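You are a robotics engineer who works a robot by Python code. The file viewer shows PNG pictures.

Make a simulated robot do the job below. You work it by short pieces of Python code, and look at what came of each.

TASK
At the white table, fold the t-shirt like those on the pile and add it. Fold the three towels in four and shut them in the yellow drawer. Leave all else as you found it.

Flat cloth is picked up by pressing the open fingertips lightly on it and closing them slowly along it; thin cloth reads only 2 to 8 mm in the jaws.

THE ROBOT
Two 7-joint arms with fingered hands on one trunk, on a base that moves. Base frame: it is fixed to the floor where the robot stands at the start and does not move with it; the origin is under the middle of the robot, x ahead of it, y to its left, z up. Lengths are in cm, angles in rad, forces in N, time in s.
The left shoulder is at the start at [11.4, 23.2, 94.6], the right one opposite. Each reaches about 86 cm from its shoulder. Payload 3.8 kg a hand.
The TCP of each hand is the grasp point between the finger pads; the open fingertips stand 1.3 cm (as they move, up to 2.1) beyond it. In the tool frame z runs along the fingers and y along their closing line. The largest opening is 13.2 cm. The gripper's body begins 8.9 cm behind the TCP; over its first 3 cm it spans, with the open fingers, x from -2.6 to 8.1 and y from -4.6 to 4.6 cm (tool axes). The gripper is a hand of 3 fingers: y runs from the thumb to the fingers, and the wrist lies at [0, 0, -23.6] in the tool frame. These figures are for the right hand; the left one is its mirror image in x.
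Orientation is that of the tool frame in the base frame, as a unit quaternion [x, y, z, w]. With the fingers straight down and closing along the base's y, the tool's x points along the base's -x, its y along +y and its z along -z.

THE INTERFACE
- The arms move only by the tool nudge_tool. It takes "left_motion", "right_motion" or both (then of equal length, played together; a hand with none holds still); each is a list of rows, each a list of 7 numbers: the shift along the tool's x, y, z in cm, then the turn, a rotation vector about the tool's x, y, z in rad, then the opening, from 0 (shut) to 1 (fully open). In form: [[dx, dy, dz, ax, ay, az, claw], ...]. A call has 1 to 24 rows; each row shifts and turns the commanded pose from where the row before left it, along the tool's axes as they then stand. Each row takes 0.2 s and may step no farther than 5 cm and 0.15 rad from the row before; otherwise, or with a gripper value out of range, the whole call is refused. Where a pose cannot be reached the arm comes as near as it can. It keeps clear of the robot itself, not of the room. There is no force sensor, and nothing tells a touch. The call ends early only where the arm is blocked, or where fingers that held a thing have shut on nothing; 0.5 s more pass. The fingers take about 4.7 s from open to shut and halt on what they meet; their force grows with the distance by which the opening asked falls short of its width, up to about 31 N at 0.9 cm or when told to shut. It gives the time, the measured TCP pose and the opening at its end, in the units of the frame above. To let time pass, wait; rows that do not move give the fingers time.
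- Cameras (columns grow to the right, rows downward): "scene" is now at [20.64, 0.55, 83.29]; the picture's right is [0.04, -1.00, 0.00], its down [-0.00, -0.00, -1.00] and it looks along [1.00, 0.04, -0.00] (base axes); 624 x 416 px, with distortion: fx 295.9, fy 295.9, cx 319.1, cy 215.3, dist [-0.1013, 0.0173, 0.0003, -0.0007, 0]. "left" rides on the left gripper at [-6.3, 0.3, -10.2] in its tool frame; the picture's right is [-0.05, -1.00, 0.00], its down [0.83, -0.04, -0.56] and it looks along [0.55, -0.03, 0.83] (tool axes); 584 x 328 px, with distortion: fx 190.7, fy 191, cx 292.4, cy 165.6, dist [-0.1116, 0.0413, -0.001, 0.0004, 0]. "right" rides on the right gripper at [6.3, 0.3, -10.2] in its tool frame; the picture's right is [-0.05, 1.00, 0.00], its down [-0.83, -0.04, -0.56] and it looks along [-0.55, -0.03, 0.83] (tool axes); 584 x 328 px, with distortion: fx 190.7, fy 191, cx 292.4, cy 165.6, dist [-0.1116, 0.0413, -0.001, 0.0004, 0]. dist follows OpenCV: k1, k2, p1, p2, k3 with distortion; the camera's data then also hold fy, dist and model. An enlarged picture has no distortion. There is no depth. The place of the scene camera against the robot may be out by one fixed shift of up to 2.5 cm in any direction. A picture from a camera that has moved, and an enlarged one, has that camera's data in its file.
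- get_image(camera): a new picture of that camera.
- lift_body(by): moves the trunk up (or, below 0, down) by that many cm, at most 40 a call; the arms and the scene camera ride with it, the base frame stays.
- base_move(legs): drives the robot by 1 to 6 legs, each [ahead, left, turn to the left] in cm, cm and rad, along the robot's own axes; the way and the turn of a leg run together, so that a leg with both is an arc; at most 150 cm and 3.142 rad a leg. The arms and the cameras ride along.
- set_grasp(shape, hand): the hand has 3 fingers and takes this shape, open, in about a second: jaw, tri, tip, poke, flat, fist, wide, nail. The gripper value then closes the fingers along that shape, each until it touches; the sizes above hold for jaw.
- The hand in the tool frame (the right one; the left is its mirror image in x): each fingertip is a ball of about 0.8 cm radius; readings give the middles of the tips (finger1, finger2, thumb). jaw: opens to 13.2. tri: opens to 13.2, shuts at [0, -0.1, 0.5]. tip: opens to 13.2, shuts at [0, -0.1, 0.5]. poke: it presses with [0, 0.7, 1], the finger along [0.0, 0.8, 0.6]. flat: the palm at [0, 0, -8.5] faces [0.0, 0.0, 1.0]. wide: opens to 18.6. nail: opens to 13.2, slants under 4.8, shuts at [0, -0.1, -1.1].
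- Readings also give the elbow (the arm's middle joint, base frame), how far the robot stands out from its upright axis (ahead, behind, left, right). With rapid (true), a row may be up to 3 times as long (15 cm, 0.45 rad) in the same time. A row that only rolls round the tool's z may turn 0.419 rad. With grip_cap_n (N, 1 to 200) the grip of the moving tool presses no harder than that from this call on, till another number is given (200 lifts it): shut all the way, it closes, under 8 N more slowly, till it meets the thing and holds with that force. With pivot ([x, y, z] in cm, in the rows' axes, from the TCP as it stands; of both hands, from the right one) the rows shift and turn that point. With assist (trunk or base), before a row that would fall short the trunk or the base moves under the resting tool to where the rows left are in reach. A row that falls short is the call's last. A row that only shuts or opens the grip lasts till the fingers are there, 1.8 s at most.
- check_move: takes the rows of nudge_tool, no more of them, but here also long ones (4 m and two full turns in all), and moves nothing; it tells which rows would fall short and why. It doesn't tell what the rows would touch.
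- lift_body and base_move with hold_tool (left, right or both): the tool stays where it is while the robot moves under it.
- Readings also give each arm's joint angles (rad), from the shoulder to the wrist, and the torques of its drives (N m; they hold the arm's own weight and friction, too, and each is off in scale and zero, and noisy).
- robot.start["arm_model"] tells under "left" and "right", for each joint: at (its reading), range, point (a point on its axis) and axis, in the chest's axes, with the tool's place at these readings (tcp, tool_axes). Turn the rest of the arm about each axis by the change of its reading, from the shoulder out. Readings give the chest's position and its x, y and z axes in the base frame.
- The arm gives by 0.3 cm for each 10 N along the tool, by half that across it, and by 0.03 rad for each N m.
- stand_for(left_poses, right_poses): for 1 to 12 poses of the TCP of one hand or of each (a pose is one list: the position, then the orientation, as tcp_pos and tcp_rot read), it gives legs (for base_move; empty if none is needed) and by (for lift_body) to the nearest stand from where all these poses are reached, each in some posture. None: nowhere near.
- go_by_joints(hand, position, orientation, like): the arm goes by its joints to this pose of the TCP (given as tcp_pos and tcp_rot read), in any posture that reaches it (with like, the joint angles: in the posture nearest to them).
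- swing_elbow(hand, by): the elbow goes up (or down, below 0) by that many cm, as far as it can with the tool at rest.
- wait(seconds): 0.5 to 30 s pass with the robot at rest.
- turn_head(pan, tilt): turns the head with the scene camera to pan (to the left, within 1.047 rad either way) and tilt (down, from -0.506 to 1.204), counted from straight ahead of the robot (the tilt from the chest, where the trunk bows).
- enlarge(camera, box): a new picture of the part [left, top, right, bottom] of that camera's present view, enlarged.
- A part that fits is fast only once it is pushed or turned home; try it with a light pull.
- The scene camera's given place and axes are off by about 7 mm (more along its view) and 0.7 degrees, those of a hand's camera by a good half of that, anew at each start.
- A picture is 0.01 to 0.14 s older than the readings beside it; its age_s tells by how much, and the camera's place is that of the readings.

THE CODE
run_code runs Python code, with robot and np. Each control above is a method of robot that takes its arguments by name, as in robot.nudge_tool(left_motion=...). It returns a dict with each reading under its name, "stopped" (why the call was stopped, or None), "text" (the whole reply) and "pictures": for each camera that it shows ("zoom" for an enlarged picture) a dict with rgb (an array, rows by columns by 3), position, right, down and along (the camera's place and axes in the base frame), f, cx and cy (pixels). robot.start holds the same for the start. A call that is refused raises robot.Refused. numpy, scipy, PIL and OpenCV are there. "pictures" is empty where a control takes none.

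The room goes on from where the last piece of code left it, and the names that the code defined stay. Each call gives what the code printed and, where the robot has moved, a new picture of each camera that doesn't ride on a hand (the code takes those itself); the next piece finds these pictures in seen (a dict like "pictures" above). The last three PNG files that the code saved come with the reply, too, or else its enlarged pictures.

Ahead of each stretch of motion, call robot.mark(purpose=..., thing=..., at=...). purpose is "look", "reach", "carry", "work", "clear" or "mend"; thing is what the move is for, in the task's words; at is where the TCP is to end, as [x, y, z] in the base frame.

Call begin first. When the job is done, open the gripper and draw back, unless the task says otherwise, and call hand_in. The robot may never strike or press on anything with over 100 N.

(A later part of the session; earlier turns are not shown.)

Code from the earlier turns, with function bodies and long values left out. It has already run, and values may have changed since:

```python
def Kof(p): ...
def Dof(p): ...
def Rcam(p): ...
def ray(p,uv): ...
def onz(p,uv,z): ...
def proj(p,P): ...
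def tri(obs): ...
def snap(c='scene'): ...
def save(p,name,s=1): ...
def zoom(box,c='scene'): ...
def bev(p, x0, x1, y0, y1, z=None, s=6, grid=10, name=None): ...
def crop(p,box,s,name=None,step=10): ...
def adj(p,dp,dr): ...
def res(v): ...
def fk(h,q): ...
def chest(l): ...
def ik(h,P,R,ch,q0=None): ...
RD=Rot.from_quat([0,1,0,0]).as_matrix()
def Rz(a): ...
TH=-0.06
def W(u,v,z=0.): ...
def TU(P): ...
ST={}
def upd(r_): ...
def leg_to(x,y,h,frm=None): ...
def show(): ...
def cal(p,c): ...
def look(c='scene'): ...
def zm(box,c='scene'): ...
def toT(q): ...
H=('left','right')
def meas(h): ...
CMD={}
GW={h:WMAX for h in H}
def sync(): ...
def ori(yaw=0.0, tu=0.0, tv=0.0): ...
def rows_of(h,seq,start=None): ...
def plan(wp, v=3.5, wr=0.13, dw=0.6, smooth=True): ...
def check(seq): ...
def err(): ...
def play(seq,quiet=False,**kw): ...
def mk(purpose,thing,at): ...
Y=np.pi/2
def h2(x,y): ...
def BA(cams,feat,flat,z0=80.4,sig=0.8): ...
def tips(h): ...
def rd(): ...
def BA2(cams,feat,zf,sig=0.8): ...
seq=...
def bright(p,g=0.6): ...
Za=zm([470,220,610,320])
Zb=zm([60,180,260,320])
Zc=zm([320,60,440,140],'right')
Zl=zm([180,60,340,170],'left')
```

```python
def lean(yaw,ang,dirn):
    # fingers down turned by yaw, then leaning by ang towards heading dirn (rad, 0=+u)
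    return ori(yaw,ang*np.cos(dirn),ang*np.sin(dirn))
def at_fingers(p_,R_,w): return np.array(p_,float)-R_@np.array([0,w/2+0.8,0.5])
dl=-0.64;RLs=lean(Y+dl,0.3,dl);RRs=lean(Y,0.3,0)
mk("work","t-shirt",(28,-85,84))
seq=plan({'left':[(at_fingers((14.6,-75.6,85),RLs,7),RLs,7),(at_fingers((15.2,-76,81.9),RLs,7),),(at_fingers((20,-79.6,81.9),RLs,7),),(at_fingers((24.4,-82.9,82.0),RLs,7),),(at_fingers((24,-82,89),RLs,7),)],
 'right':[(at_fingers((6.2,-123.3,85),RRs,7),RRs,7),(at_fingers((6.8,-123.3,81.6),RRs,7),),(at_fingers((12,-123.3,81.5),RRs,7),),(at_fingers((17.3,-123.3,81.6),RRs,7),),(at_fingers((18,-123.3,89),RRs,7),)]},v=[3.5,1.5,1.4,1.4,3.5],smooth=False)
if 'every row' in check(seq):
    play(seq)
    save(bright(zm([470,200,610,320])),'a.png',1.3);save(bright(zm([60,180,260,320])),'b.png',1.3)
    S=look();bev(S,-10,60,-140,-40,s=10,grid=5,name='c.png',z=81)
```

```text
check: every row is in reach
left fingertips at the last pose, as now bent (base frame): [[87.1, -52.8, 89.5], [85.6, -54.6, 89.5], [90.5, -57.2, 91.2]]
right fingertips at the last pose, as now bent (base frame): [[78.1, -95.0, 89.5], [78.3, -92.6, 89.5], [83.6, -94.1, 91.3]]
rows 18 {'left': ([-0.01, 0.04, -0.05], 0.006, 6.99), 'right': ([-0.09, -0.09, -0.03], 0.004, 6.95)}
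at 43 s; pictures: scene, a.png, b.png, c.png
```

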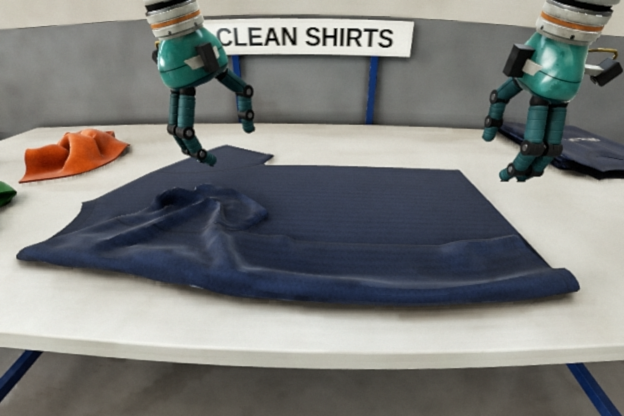

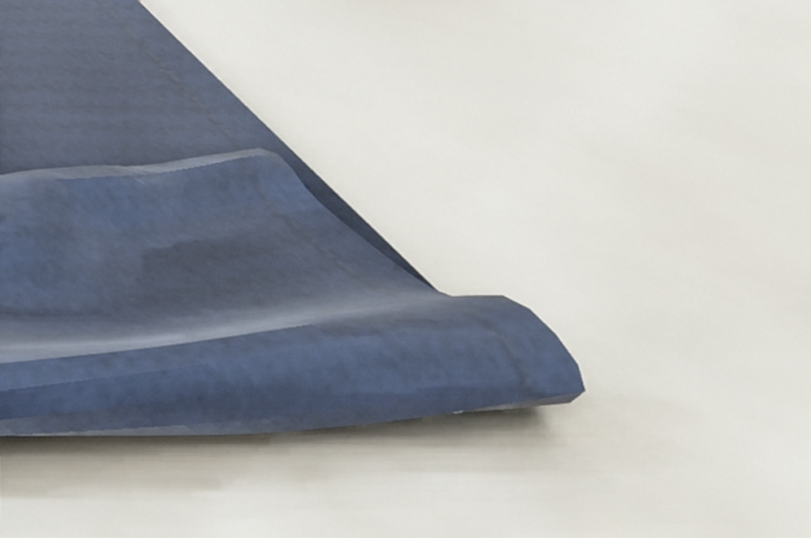

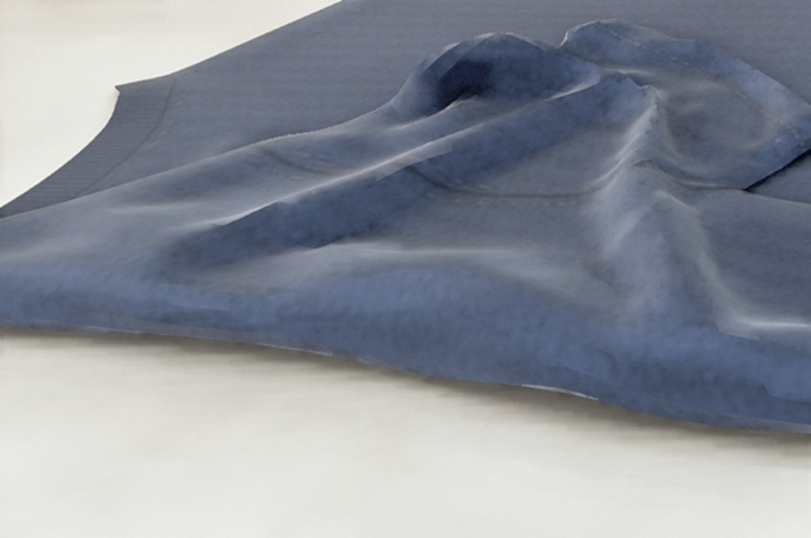

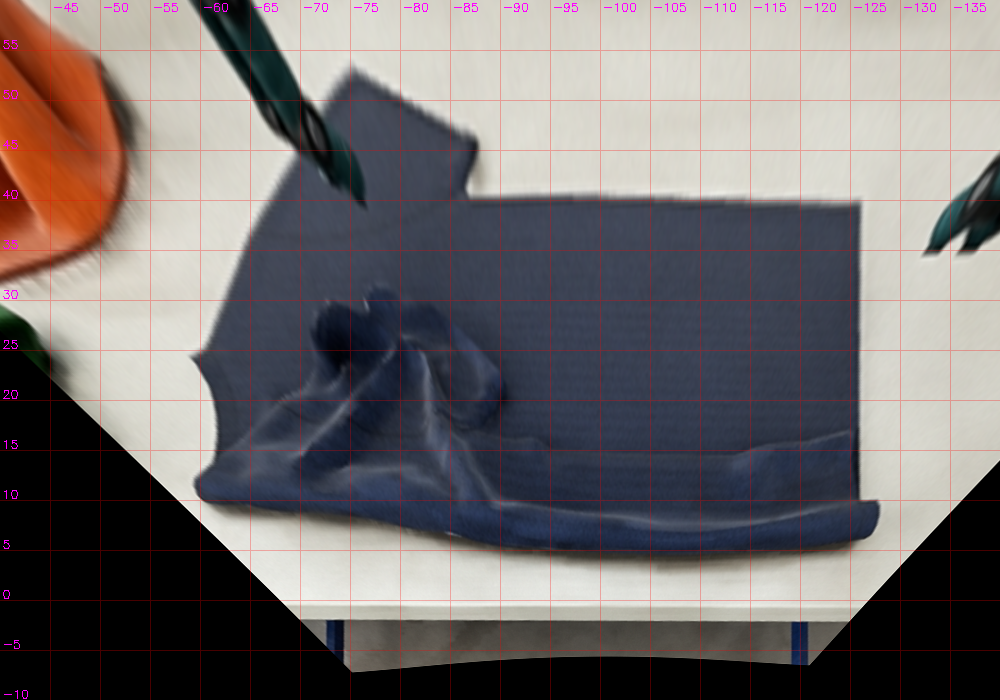

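```python
L6=look('left');save(bright(L6),'a.png',2)
Zl=zm([60,0,340,230],'left');save(bright(Zl),'b.png',2)
Zb=zm([130,160,290,266]);save(bright(Zb),'c.png',2)
show()
```

```text
left T [ 27.17 -84.32  90.7 ] rot [-0.419, 0.895, -0.137, 0.063] w 6.99 q [1.494, 0.689, -1.319, 1.035, -1.574, 1.143, -0.01]
right T [  21.87 -123.39   90.72] rot [-0.679, 0.719, -0.109, 0.101] w 6.95 q [1.358, 1.018, -1.25, 1.503, 1.307, -1.234, -2.311]
base [23.27, -66.48, -0.044] [-37.04 -99.38   0.  ] trunk [-48.1, 0.0] clock 42.9
at 43 s; pictures: a.png, b.png, c.png
```

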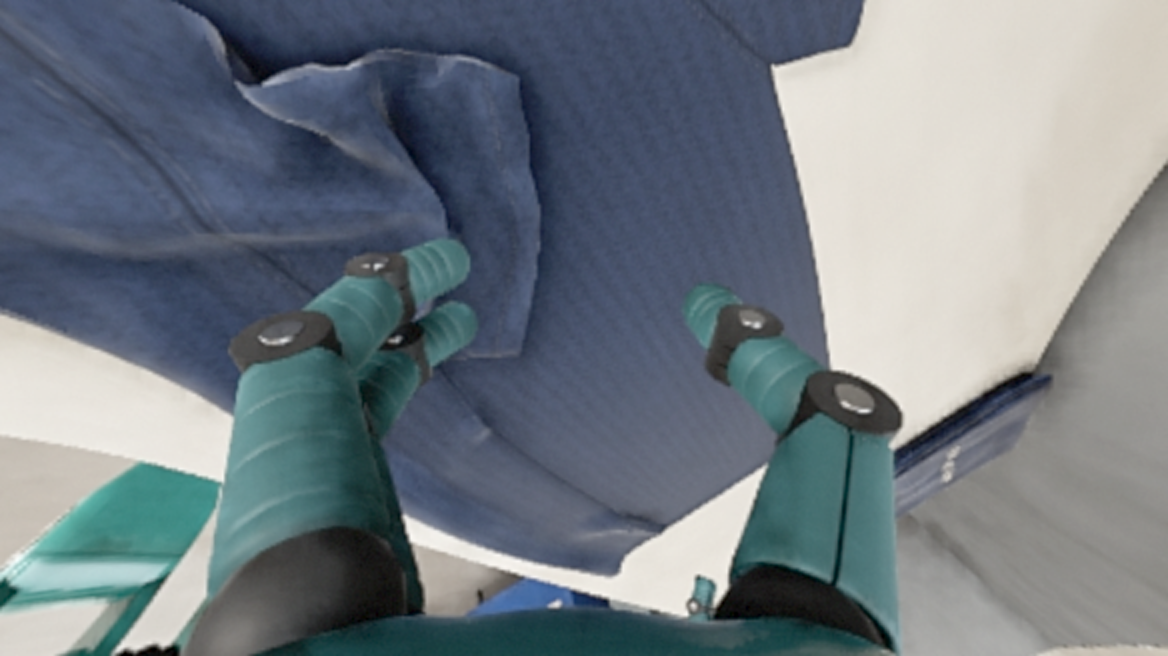

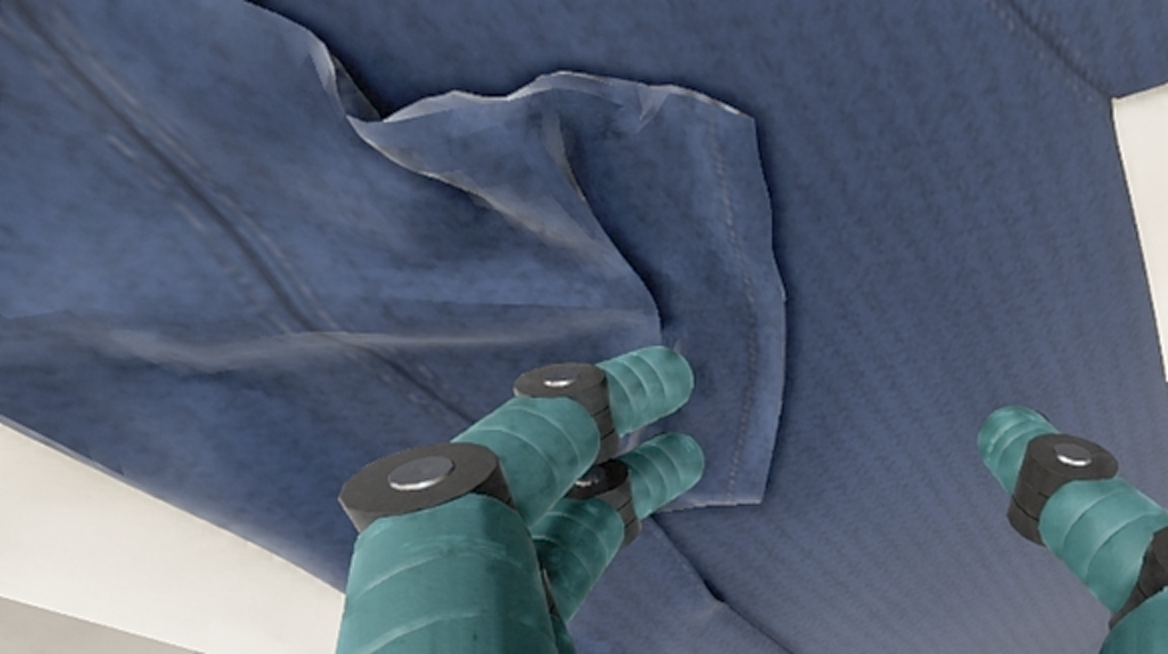

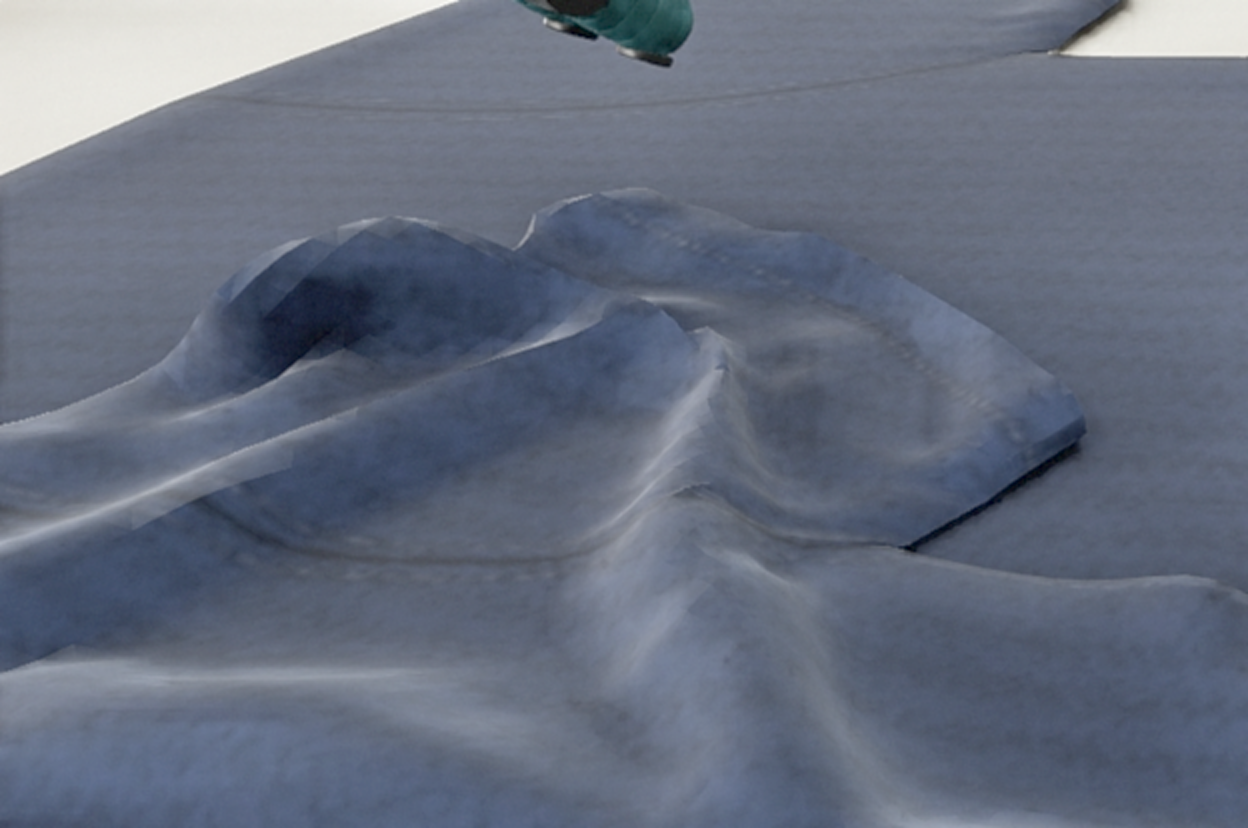

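```python
mk("mend","t-shirt",(13,-62,91))
seq=plan({'left':[((13,-61,92),ori(Y),4.5)]})
play(seq)
L7=look('left');save(bright(L7),'a.png',2)
save(bright(bev(L7,-5,45,-110,-45,s=14,grid=5,z=81.2)),'b.png')
save(bright(zm([0,180,150,280])),'c.png',1.6)
```

```text
rows 8 {'left': ([0.02, -0.01, 0.02], 0.003, 4.56), 'right': ([-0.05, -0.11, 0.0], 0.004, 6.95)}
at 45 s; pictures: scene, a.png, b.png, c.png
```

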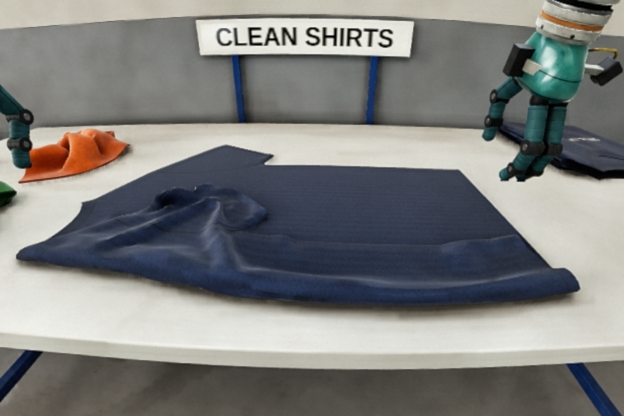

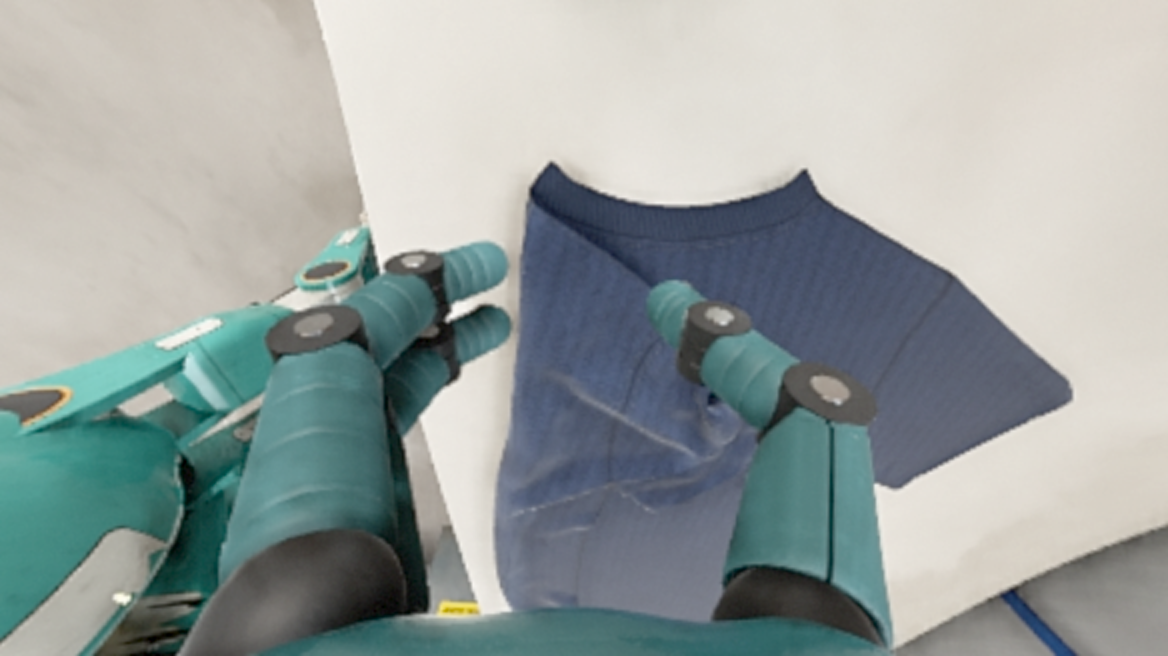

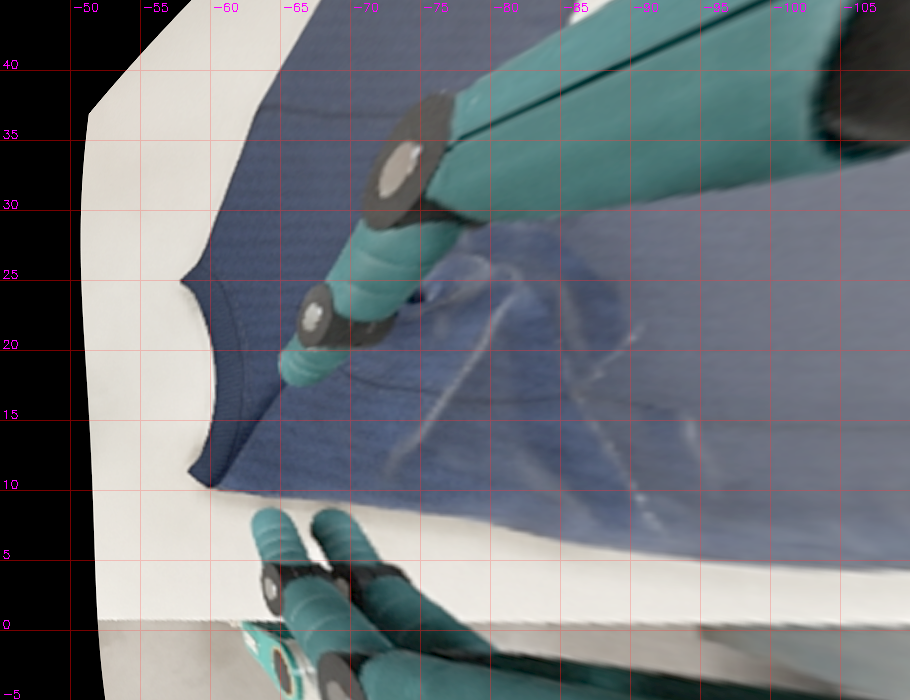

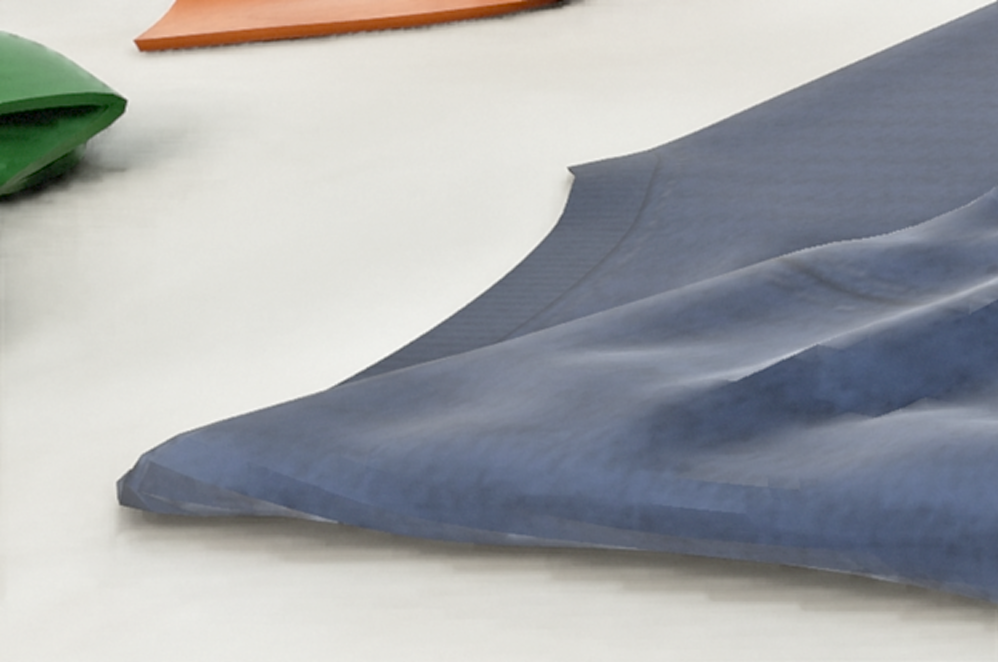

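```python
RLs=lean(Y,0.3,0)
mk("mend","t-shirt",(11,-65,83.6))
seq=plan({'left':[(at_fingers((17.5,-70.5,85),RLs,6),RLs,6),(at_fingers((17.3,-70.5,81.85),RLs,6),),(at_fingers((11.3,-67.2,81.85),RLs,6),)]},v=[3.5,1.5,1.2],smooth=False)
play(seq);rd()
L7=look('left');save(bright(L7),'a.png',2)
S=look();save(bright(bev(S,-10,60,-140,-40,s=10,grid=5,z=81)),'c.png')
```

```text
rows 12 {'left': ([-0.01, 0.06, -0.01], 0.005, 5.98), 'right': ([-0.07, -0.03, 0.04], 0.003, 6.95)}
  left dz -0.01 w 5.98 tips [ 3.8   0.49  3.78  0.45 -3.93  0.45] tq [13.14, 6.97, 6.13, -0.21, -0.08, 0.02, -0.11]
  right dz 0.04 w 6.95 tips [ 4.32  0.49  4.26  0.5  -4.46  0.33] tq [16.83, 6.41, 6.31, -0.08, -0.13, 0.08, 0.03]
at 48 s; pictures: scene, a.png, c.png
```

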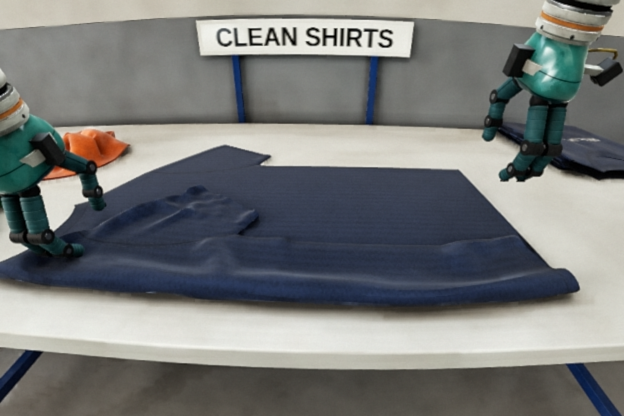

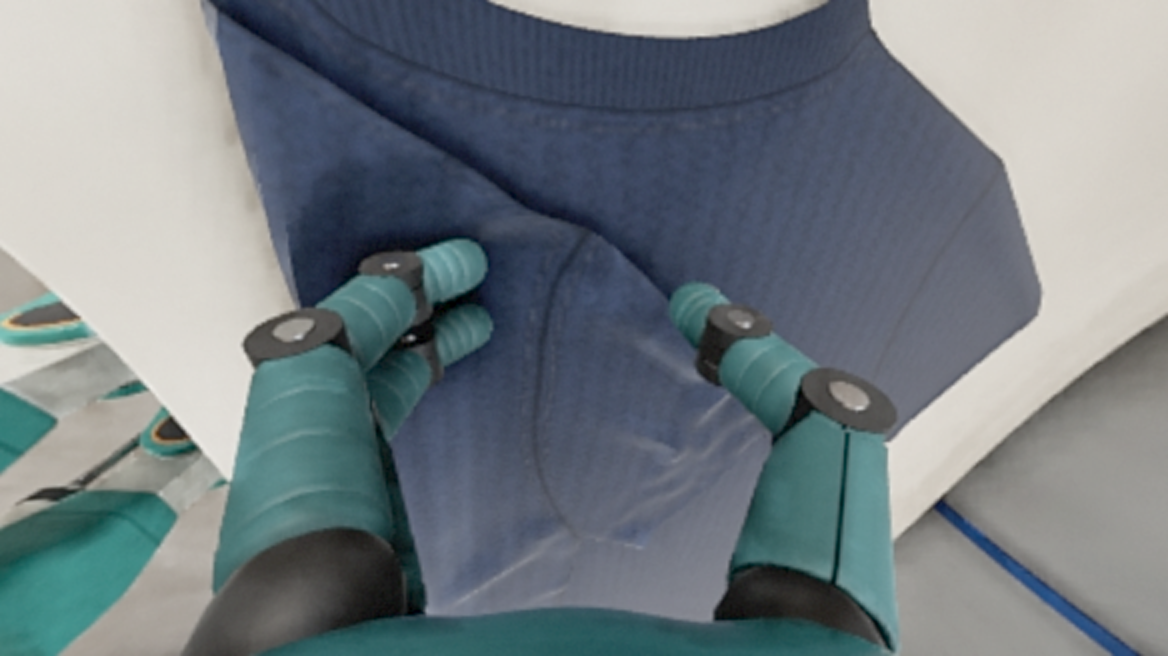

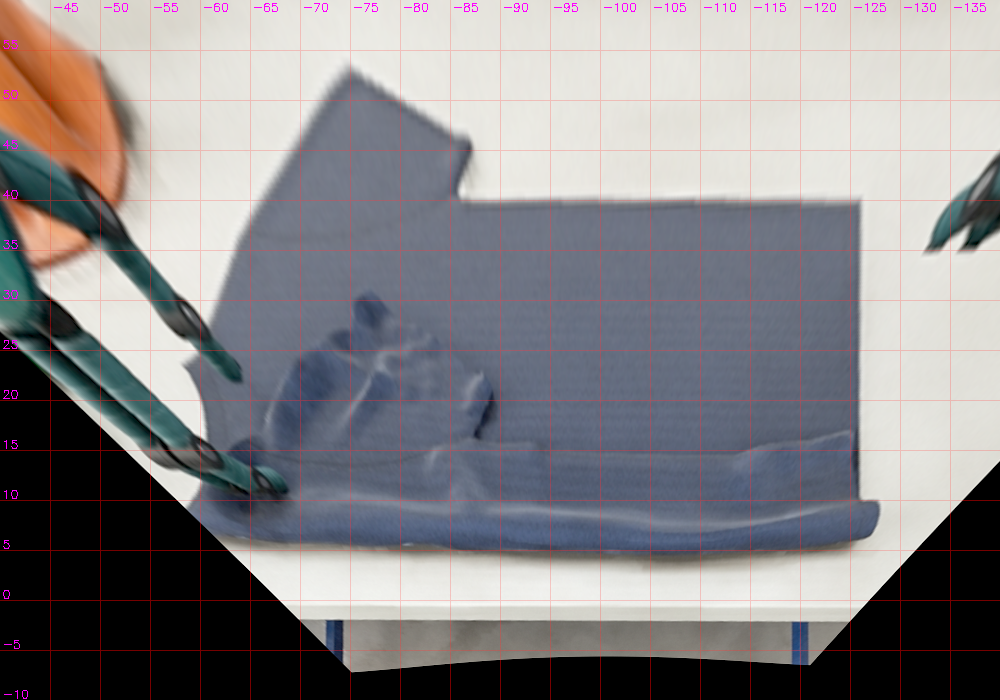

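```python
mk("mend","t-shirt",(9.5,-66.6,83.6))
play(plan({'right':[(at_fingers((13.2,-120,84.5),RRs,6),RRs,6),(at_fingers((13,-120,81.45),RRs,6),)]},v=[3.5,1.5],smooth=False))
seq=plan({'left':[(at_fingers((6.3,-66.4,81.85),RLs,6),),(at_fingers((6.3,-66.4,86),RLs,6),),((14,-70,92),ori(Y),4)],
'right':[(at_fingers((9.2,-120,81.45),RRs,6),),(at_fingers((9.2,-120,86),RRs,6),),((15,-123,92),ori(Y),4)]},v=[1.2,2.5,3.5],smooth=False)
play(seq)
L7=look('left');save(bright(L7),'a.png',2);R7=look('right');save(bright(R7),'b.png',2)
S=look();save(bright(bev(S,-10,60,-140,-40,s=10,grid=5,z=81)),'c.png')
```

```text
rows 5 {'left': ([0.03, 0.03, -0.01], 0.005, 5.98), 'right': ([0.01, 0.0, 0.01], 0.005, 5.97)}
rows 10 {'left': ([0.06, 0.03, -0.01], 0.005, 3.83), 'right': ([0.0, -0.02, -0.01], 0.003, 3.89)}
at 52 s; pictures: scene, a.png, b.png, c.png
```

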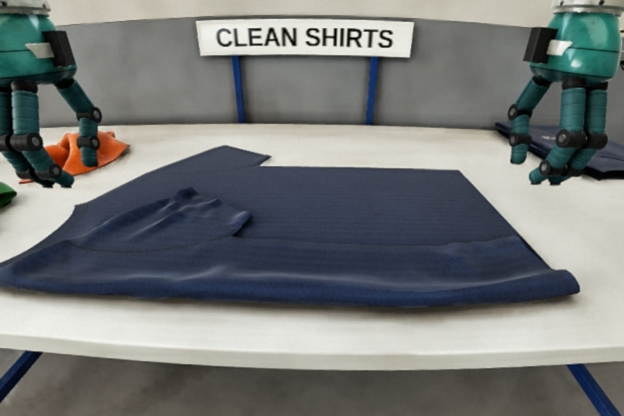

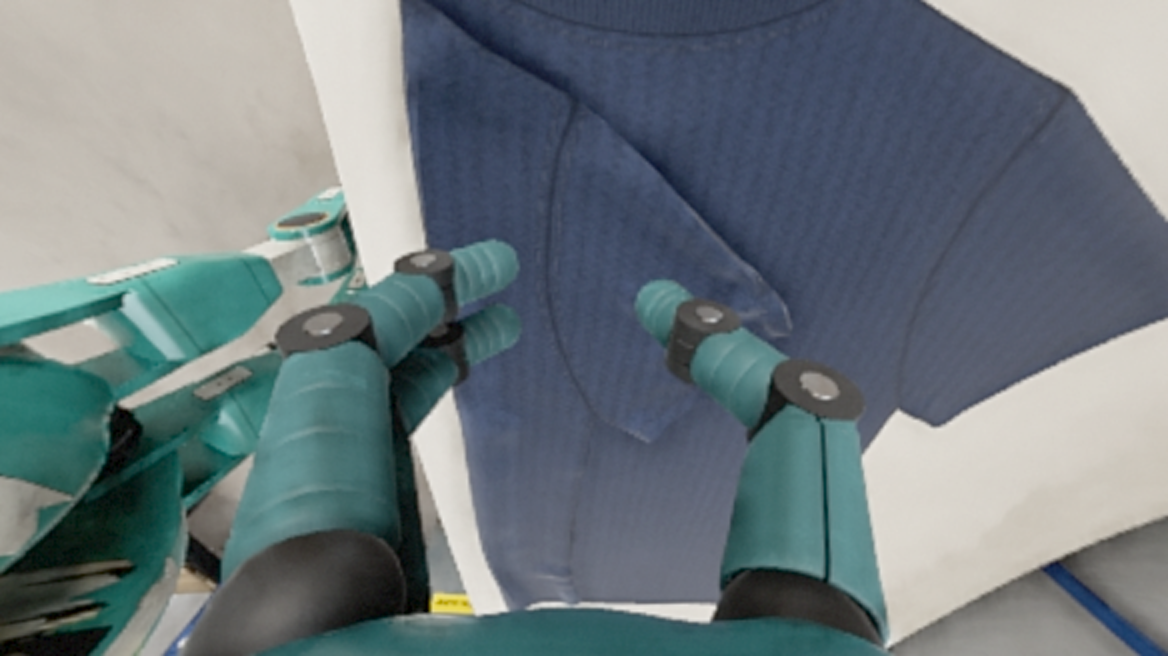

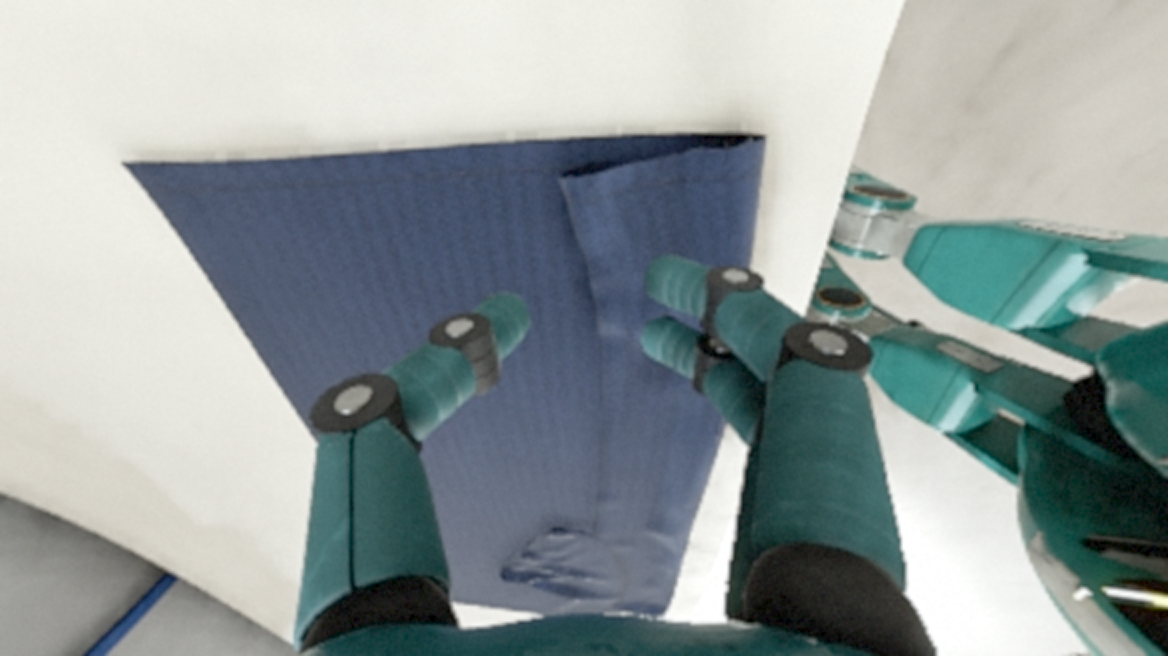

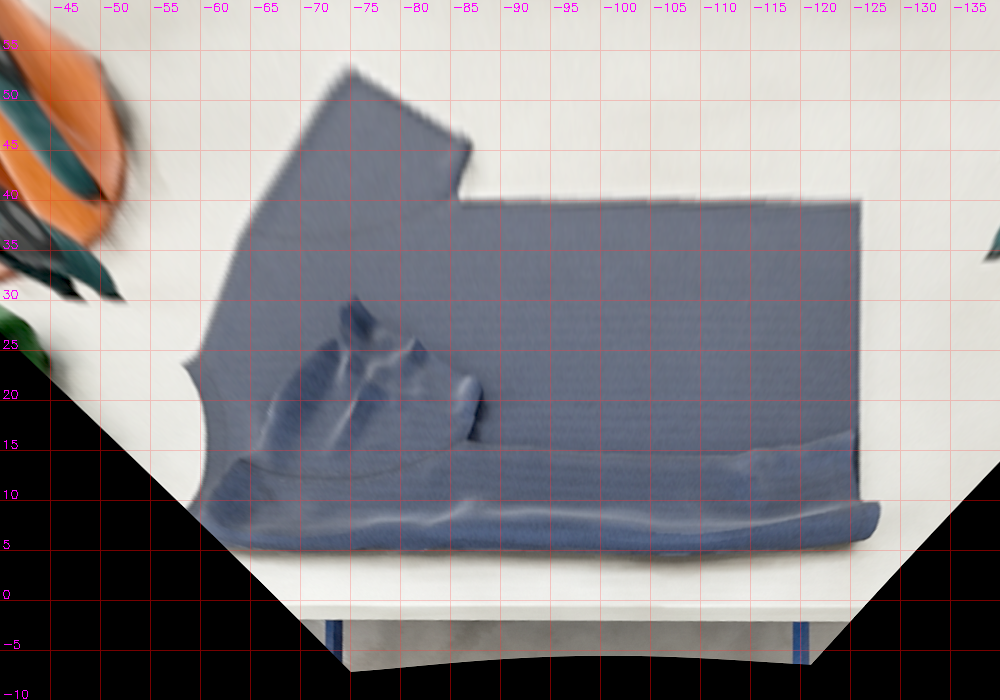

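```python
def onv(p,uv,v):
    d=ray(p,uv);o=np.array(p['position']);return o+d*((v-o[1])/d[:,1])[:,None]
b=TU(ST['robot x, y, heading'][:2]+[0])
for p_,pts in((L7,[(110,410),(108,460),(180,465),(175,560),(240,450),(272,300),(345,190)]),(R7,[(1020,430),(1030,500),(1068,400),(1098,350),(905,260),(870,345),(850,175)])):
    for uv in pts: print(uv,onv(p_,h2(*uv),b[1])[0]-[b[0],b[1],0],onv(p_,h2(*uv),b[1]+(10 if p_ is L7 else -10))[0]-[b[0],b[1],0])
for l in(0,-3,-6):
    print(l,[(x,round(float(ik('left',[x,23,81.5],Rz(0.15)@RD,chest(l))[1]),1)) for x in(62,64,66,68)])
    print(l,[(t,x,round(float(ik('left',[x,23,84],ori(0.15,t),chest(l))[1]),1)) for t in(0.6,0.9,1.2) for x in(28,33,38)])
```

```text
(110, 410) [-6.1  0.  71.1] [ 9.93 10.   79.85]
(108, 460) [ 1.2   0.   77.98] [15.18 10.   84.81]
(180, 465) [ 8.68  0.   78.57] [20.56 10.   85.23]
(175, 560) [16.88  0.   87.71] [26.46 10.   91.8 ]
(240, 450) [13.43  0.   76.39] [23.98 10.   83.66]
(272, 300) [-6.06  0.   43.12] [ 9.96 10.   59.74]
(345, 190) [-35.06   0.   -36.76] [-10.9   10.     2.29]
(1020, 430) [ 9.97  0.   78.92] [ 23.91 -10.    86.77]
(1030, 500) [16.29  0.   85.92] [ 28.12 -10.    91.44]
(1068, 400) [ 1.7   0.   75.14] [ 18.4  -10.    84.26]
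(1098, 350) [-10.08   0.    67.11] [ 10.55 -10.    78.9 ]
(905, 260) [-8.02  0.   38.4 ] [ 11.92 -10.    59.77]
(870, 345) [15.65  0.   64.11] [ 27.7 -10.   76.9]
(850, 175) [-40.51   0.   -33.25] [ -9.74 -10.    12.01]
0 [(62, 0.0), (64, 0.7), (66, 2.3), (68, 3.8)]
0 [(0.6, 28, 6.1), (0.6, 33, 2.9), (0.6, 38, 0.0), (0.9, 28, 3.7), (0.9, 33, 3.3), (0.9, 38, 4.2), (1.2, 28, 0.0), (1.2, 33, 0.0), (1.2, 38, 0.0)]
-3 [(62, 0.0), (64, 0.0), (66, 0.9), (68, 2.5)]
-3 [(0.6, 28, 8.8), (0.6, 33, 5.0), (0.6, 38, 1.1), (0.9, 28, 6.6), (0.9, 33, 5.4), (0.9, 38, 4.9), (1.2, 28, 1.9), (1.2, 33, 0.8), (1.2, 38, 0.5)]
-6 [(62, 0.0), (64, 0.0), (66, 0.0), (68, 1.2)]
-6 [(0.6, 28, 11.0), (0.6, 33, 7.0), (0.6, 38, 2.8), (0.9, 28, 9.5), (0.9, 33, 8.2), (0.9, 38, 6.3), (1.2, 28, 4.5), (1.2, 33, 3.7), (1.2, 38, 2.0)]
at 52 s; pictures: none, as the robot has not moved
```

```python
def base(u,v,h=0.,via=(),**kw):
    legs=[];frm=ST['robot x, y, heading']
    for (a,b_,c) in list(via)+[(u,v,h)]:
        w=W(a,b_);legs.append(leg_to(w[0],w[1],TH+c,frm));frm=[w[0],w[1],TH+c]
    r_=upd(robot.base_move(legs=legs,**kw))
    if not kw.get('hold_tool'): sync()
    else:
        for hh in H:
            if kw['hold_tool'] not in(hh,'both'): CMD[hh]=meas(hh)
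        print('held',err());sync()
    b=ST['robot x, y, heading'];print('base',TU([b[0],b[1],0])[:2],round(b[2]-TH,3))
    return r_
mk("reach","t-shirt",(51,-76,88))
base(-13.5,-99.3,0.0)
seq=plan({'left':[((50.5,-76,88),ori(0.15,0.08),3.8)],'right':[((38.6,-124,88),ori(Y),3.0)]})
if 'every row' in check(seq):
    play(seq)
    L8=look('left');R8=look('right');save(bright(L8),'a.png',2);save(bright(R8),'b.png',2)
    print(onz(L8,[(292,165)],80.3))
show()
```

```text
base [-13.58 -98.86] -0.003
check: every row is in reach
left fingertips at the last pose, as now bent (base frame): [[113.1, -45.5, 87.5], [110.7, -45.7, 87.3], [112.4, -51.3, 87.6]]
right fingertips at the last pose, as now bent (base frame): [[94.4, -96.6, 87.5], [94.6, -94.2, 87.5], [100.2, -95.8, 87.6]]
rows 11 {'left': ([-0.0, 0.04, -0.07], 0.002, 3.7), 'right': ([-0.03, -0.01, -0.08], 0.005, 2.91)}
[[ 45.86 -77.    80.3 ]]
left T [ 50.5  -75.96  87.93] rot [-0.044, 0.998, -0.004, 0.039] w 3.7 q [1.497, 0.585, -1.361, 0.653, -1.553, 1.337, -1.063]
right T [  38.57 -124.01   87.92] rot [-0.684, 0.73, -0.001, 0.0] w 2.91 q [1.34, 0.984, -1.272, 1.445, 1.515, -1.407, -2.395]
base [46.74, -67.37, -0.063] [-13.56 -98.86   0.  ] trunk [-48.2, 0.0] clock 57.5
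at 58 s; pictures: scene, a.png, b.png
```

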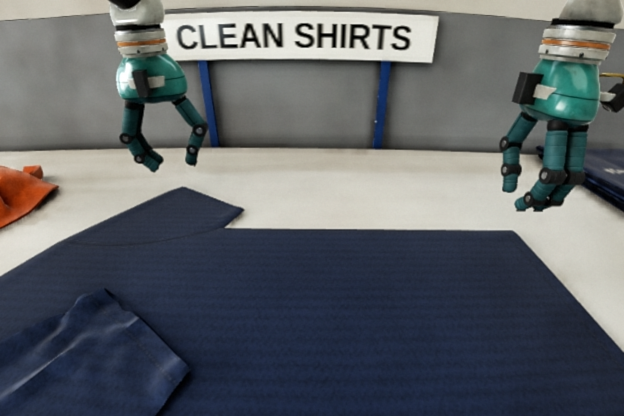

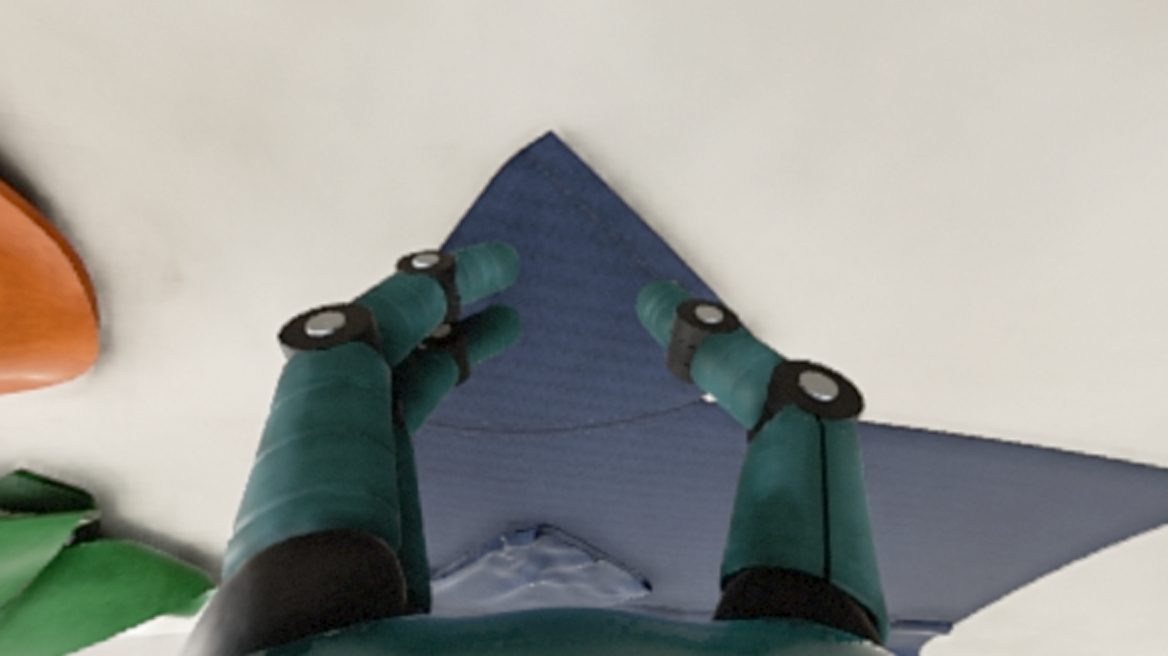

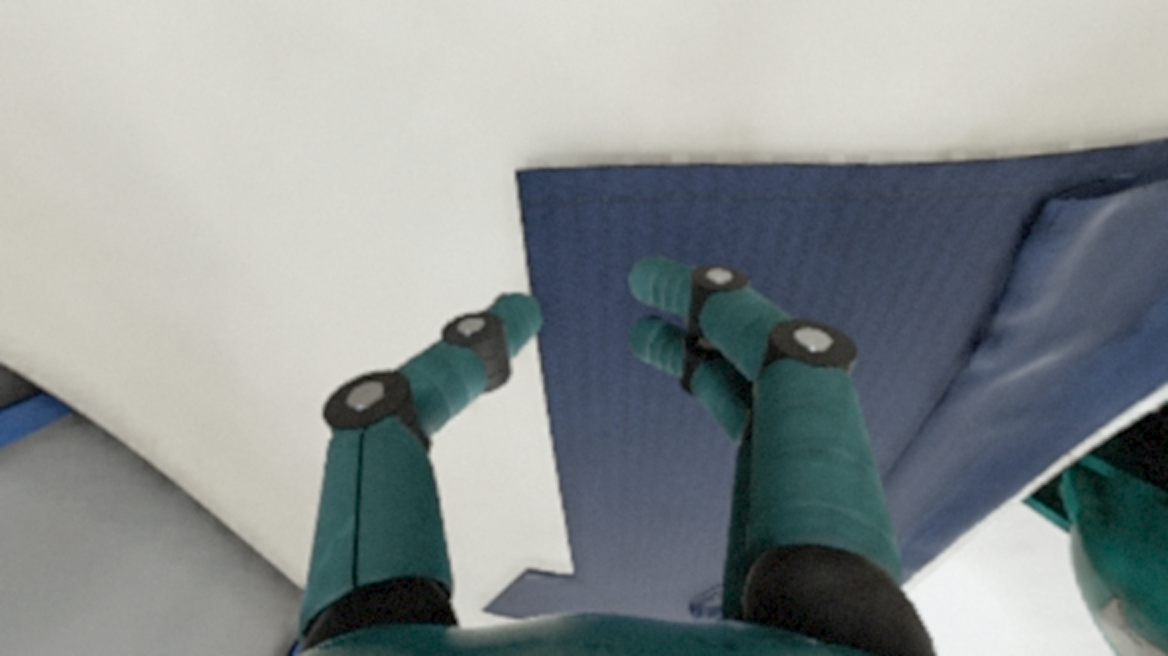

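```python
print(onz(L8,[h2(551,130),h2(505,162),h2(441,248),h2(700,283),h2(705,400)],80.5))
print(onz(R8,[h2(516,171),h2(530,280),h2(900,163),h2(1045,198)],80.4))
S=look();print(onz(S,[(183,186),(514,232),(244,210),(225,228)],80.4))
print(tri([(L8,h2(551,130)),(S,(183,186))]),tri([(R8,h2(516,171)),(S,(514,232))]))
```

```text
[[ 55.39 -73.66  80.5 ]
 [ 53.73 -71.85  80.5 ]
 [ 49.21 -69.13  80.5 ]
 [ 49.84 -82.31  80.5 ]
 [ 42.52 -85.27  80.5 ]]
[[  41.58 -127.1    80.4 ]
 [  41.65 -121.63   80.4 ]
 [  23.84 -126.8    80.4 ]
 [  16.17 -124.77   80.4 ]]
[[  55.24  -74.11   80.4 ]
 [  41.42 -126.77   80.4 ]
 [  46.91  -87.11   80.4 ]
 [  41.94  -85.5    80.4 ]]
(array([ 55.46, -73.81,  80.27]), [0.17630649207797994, 0.17630649207795984]) (array([  41.66, -127.03,   80.2 ]), [0.05018024841904042, 0.05018024841904427])
at 58 s; pictures: none, as the robot has not moved
```

```python
def press(hs,want=0.38,step=0.4,maxn=4):
    for i in range(maxn):
        dz={h:meas(h)[0][2]-CMD[h][0][2] for h in hs};print(' dz',{h:round(float(dz[h]),2) for h in hs},'z',{h:round(float(meas(h)[0][2]),2) for h in hs})
        wp={h:[(CMD[h][0]-[0,0,(want-dz[h]) if dz[h]>0.12 else step],)] for h in hs if dz[h]<want-0.13 or dz[h]>want+0.35}
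        if not wp: return
        play(plan(wp,v=1.0),quiet=True)
def shut(hs,stepw=0.4,sink=0.1):
    n=int(np.ceil(max(GW[h] for h in hs)/stepw))
    sq={h:[(CMD[h][0]-[0,0,sink*min(1,(i+1)/n)**3],CMD[h][1],max(0,GW[h]*(1-(i+1)/n))) for i in range(n+1)] for h in hs}
    play(sq)
mk("reach","t-shirt",(51.3,-75.3,81.5))
seq=plan({'left':[((51.2,-75.3,83),ori(0.15,0.1)),((51.2,-75.3,81.6),)],'right':[((38.6,-124.7,83),),((38.6,-124.7,81.2),)]},v=[2.5,1.0])
if 'every row' in check(seq):
    play(seq);press(H)
    mk("work","t-shirt",(51.2,-75.3,81.5))
    shut(H);rd()
    save(bright(look('left')),'a.png',2);save(bright(look('right')),'b.png',2)
```

```text
check: every row is in reach
left fingertips at the last pose, as now bent (base frame): [[113.8, -45.0, 81.1], [111.4, -45.2, 80.9], [113.1, -50.5, 81.2]]
right fingertips at the last pose, as now bent (base frame): [[94.9, -97.3, 80.7], [95.0, -94.9, 80.7], [99.7, -96.4, 80.8]]
rows 4 {'left': ([0.04, 0.12, 0.49], 0.005, 3.76), 'right': ([-0.03, 0.01, 0.18], 0.006, 2.95)}
 dz {'left': 0.49, 'right': 0.18} z {'left': 82.09, 'right': 81.38}
 dz {'left': 0.49, 'right': 0.37} z {'left': 82.09, 'right': 81.37}
rows 11 {'left': ([0.08, 0.07, 0.4], 0.003, 1.02), 'right': ([-0.03, -0.02, 0.27], 0.004, 0.68)}
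  left dz 0.4 w 1.02 tips [ 0.9   0.43  0.81  0.34 -0.62  0.1 ] tq [15.54, 3.86, 2.23, -0.25, 0.23, -0.1, -0.07]
  right dz 0.27 w 0.68 tips [ 0.75  0.27  0.66  0.3  -0.52  0.06] tq [14.36, 5.95, 4.44, -0.53, -0.13, 0.09, 0.0]
at 64 s; pictures: scene, a.png, b.png
```

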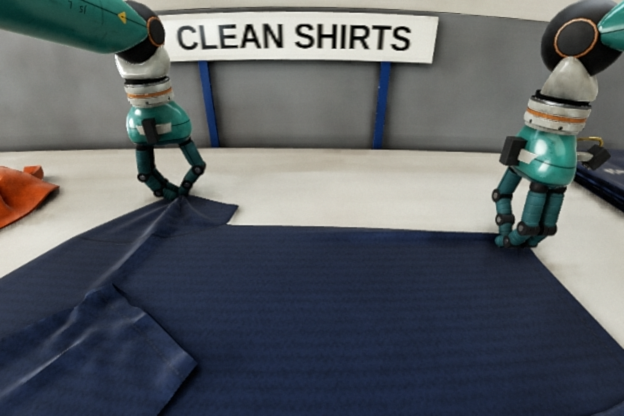

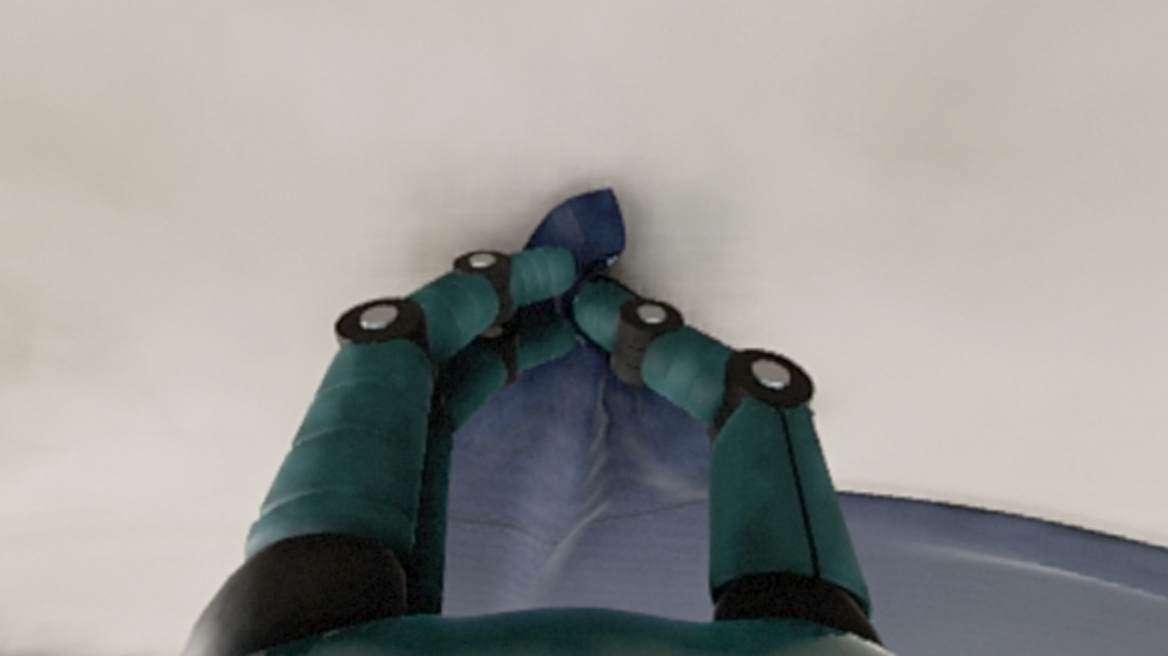

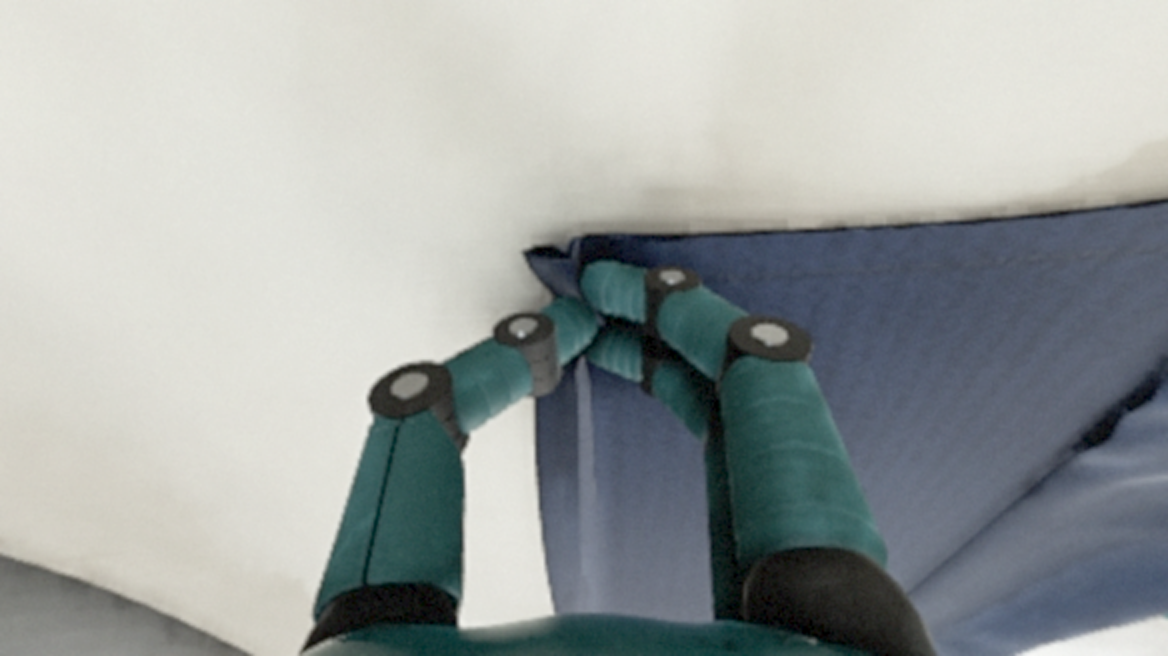

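```python
mk("work","t-shirt",(35,-75.3,96))
seq=plan({'left':[((49,-75.3,87),ori(0.12,0.2)),((43,-75.3,93.5),ori(0.08,0.4)),((34,-75.3,96.5),ori(0.05,0.65))],
 'right':[((38.3,-124.7,83),ori(Y,0.12)),((37,-124.7,85),ori(Y,0.3)),((34,-124.7,86.5),ori(Y,0.55))]},v=2.5)
if 'every row' in check(seq):
    play(seq)
    save(bright(look('left')),'a.png',2);save(bright(look('right')),'b.png',2)
for x in(40,44,48): print([(t,x,round(float(ik('left',[x,23.5,84],ori(0.0,t),chest(0),ST['left_joint angles'])[1]),1)) for t in(0.7,0.9,1.1,1.3)])
for x in(52,56,60): print([(t,x,round(float(ik('right',[x,-26,85],ori(Y,t),chest(0),ST['right_joint angles'])[1]),1)) for t in(0.7,0.9,1.1)])
```

```text
check: every row is in reach
left fingertips at the last pose, as now bent (base frame): [[96.9, -45.8, 96.9], [94.9, -45.9, 95.5], [95.7, -47.4, 96.4]]
right fingertips at the last pose, as now bent (base frame): [[92.1, -97.2, 85.8], [92.3, -94.8, 85.8], [93.1, -96.0, 86.6]]
rows 10 {'left': ([0.05, 0.02, 0.07], 0.008, 0.85), 'right': ([-0.04, 0.0, -0.01], 0.004, 0.65)}
[(0.7, 40, 0.9), (0.9, 40, 4.4), (1.1, 40, 1.6), (1.3, 40, 0.0)]
[(0.7, 44, 0.0), (0.9, 44, 4.8), (1.1, 44, 2.2), (1.3, 44, 0.0)]
[(0.7, 48, 0.0), (0.9, 48, 3.9), (1.1, 48, 2.7), (1.3, 48, 0.0)]
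[(0.7, 52, 0.0), (0.9, 52, 0.0), (1.1, 52, 0.0)]
[(0.7, 56, 0.0), (0.9, 56, 0.0), (1.1, 56, 0.0)]
[(0.7, 60, 0.0), (0.9, 60, 0.0), (1.1, 60, 0.0)]
at 68 s; pictures: scene, a.png, b.png
```

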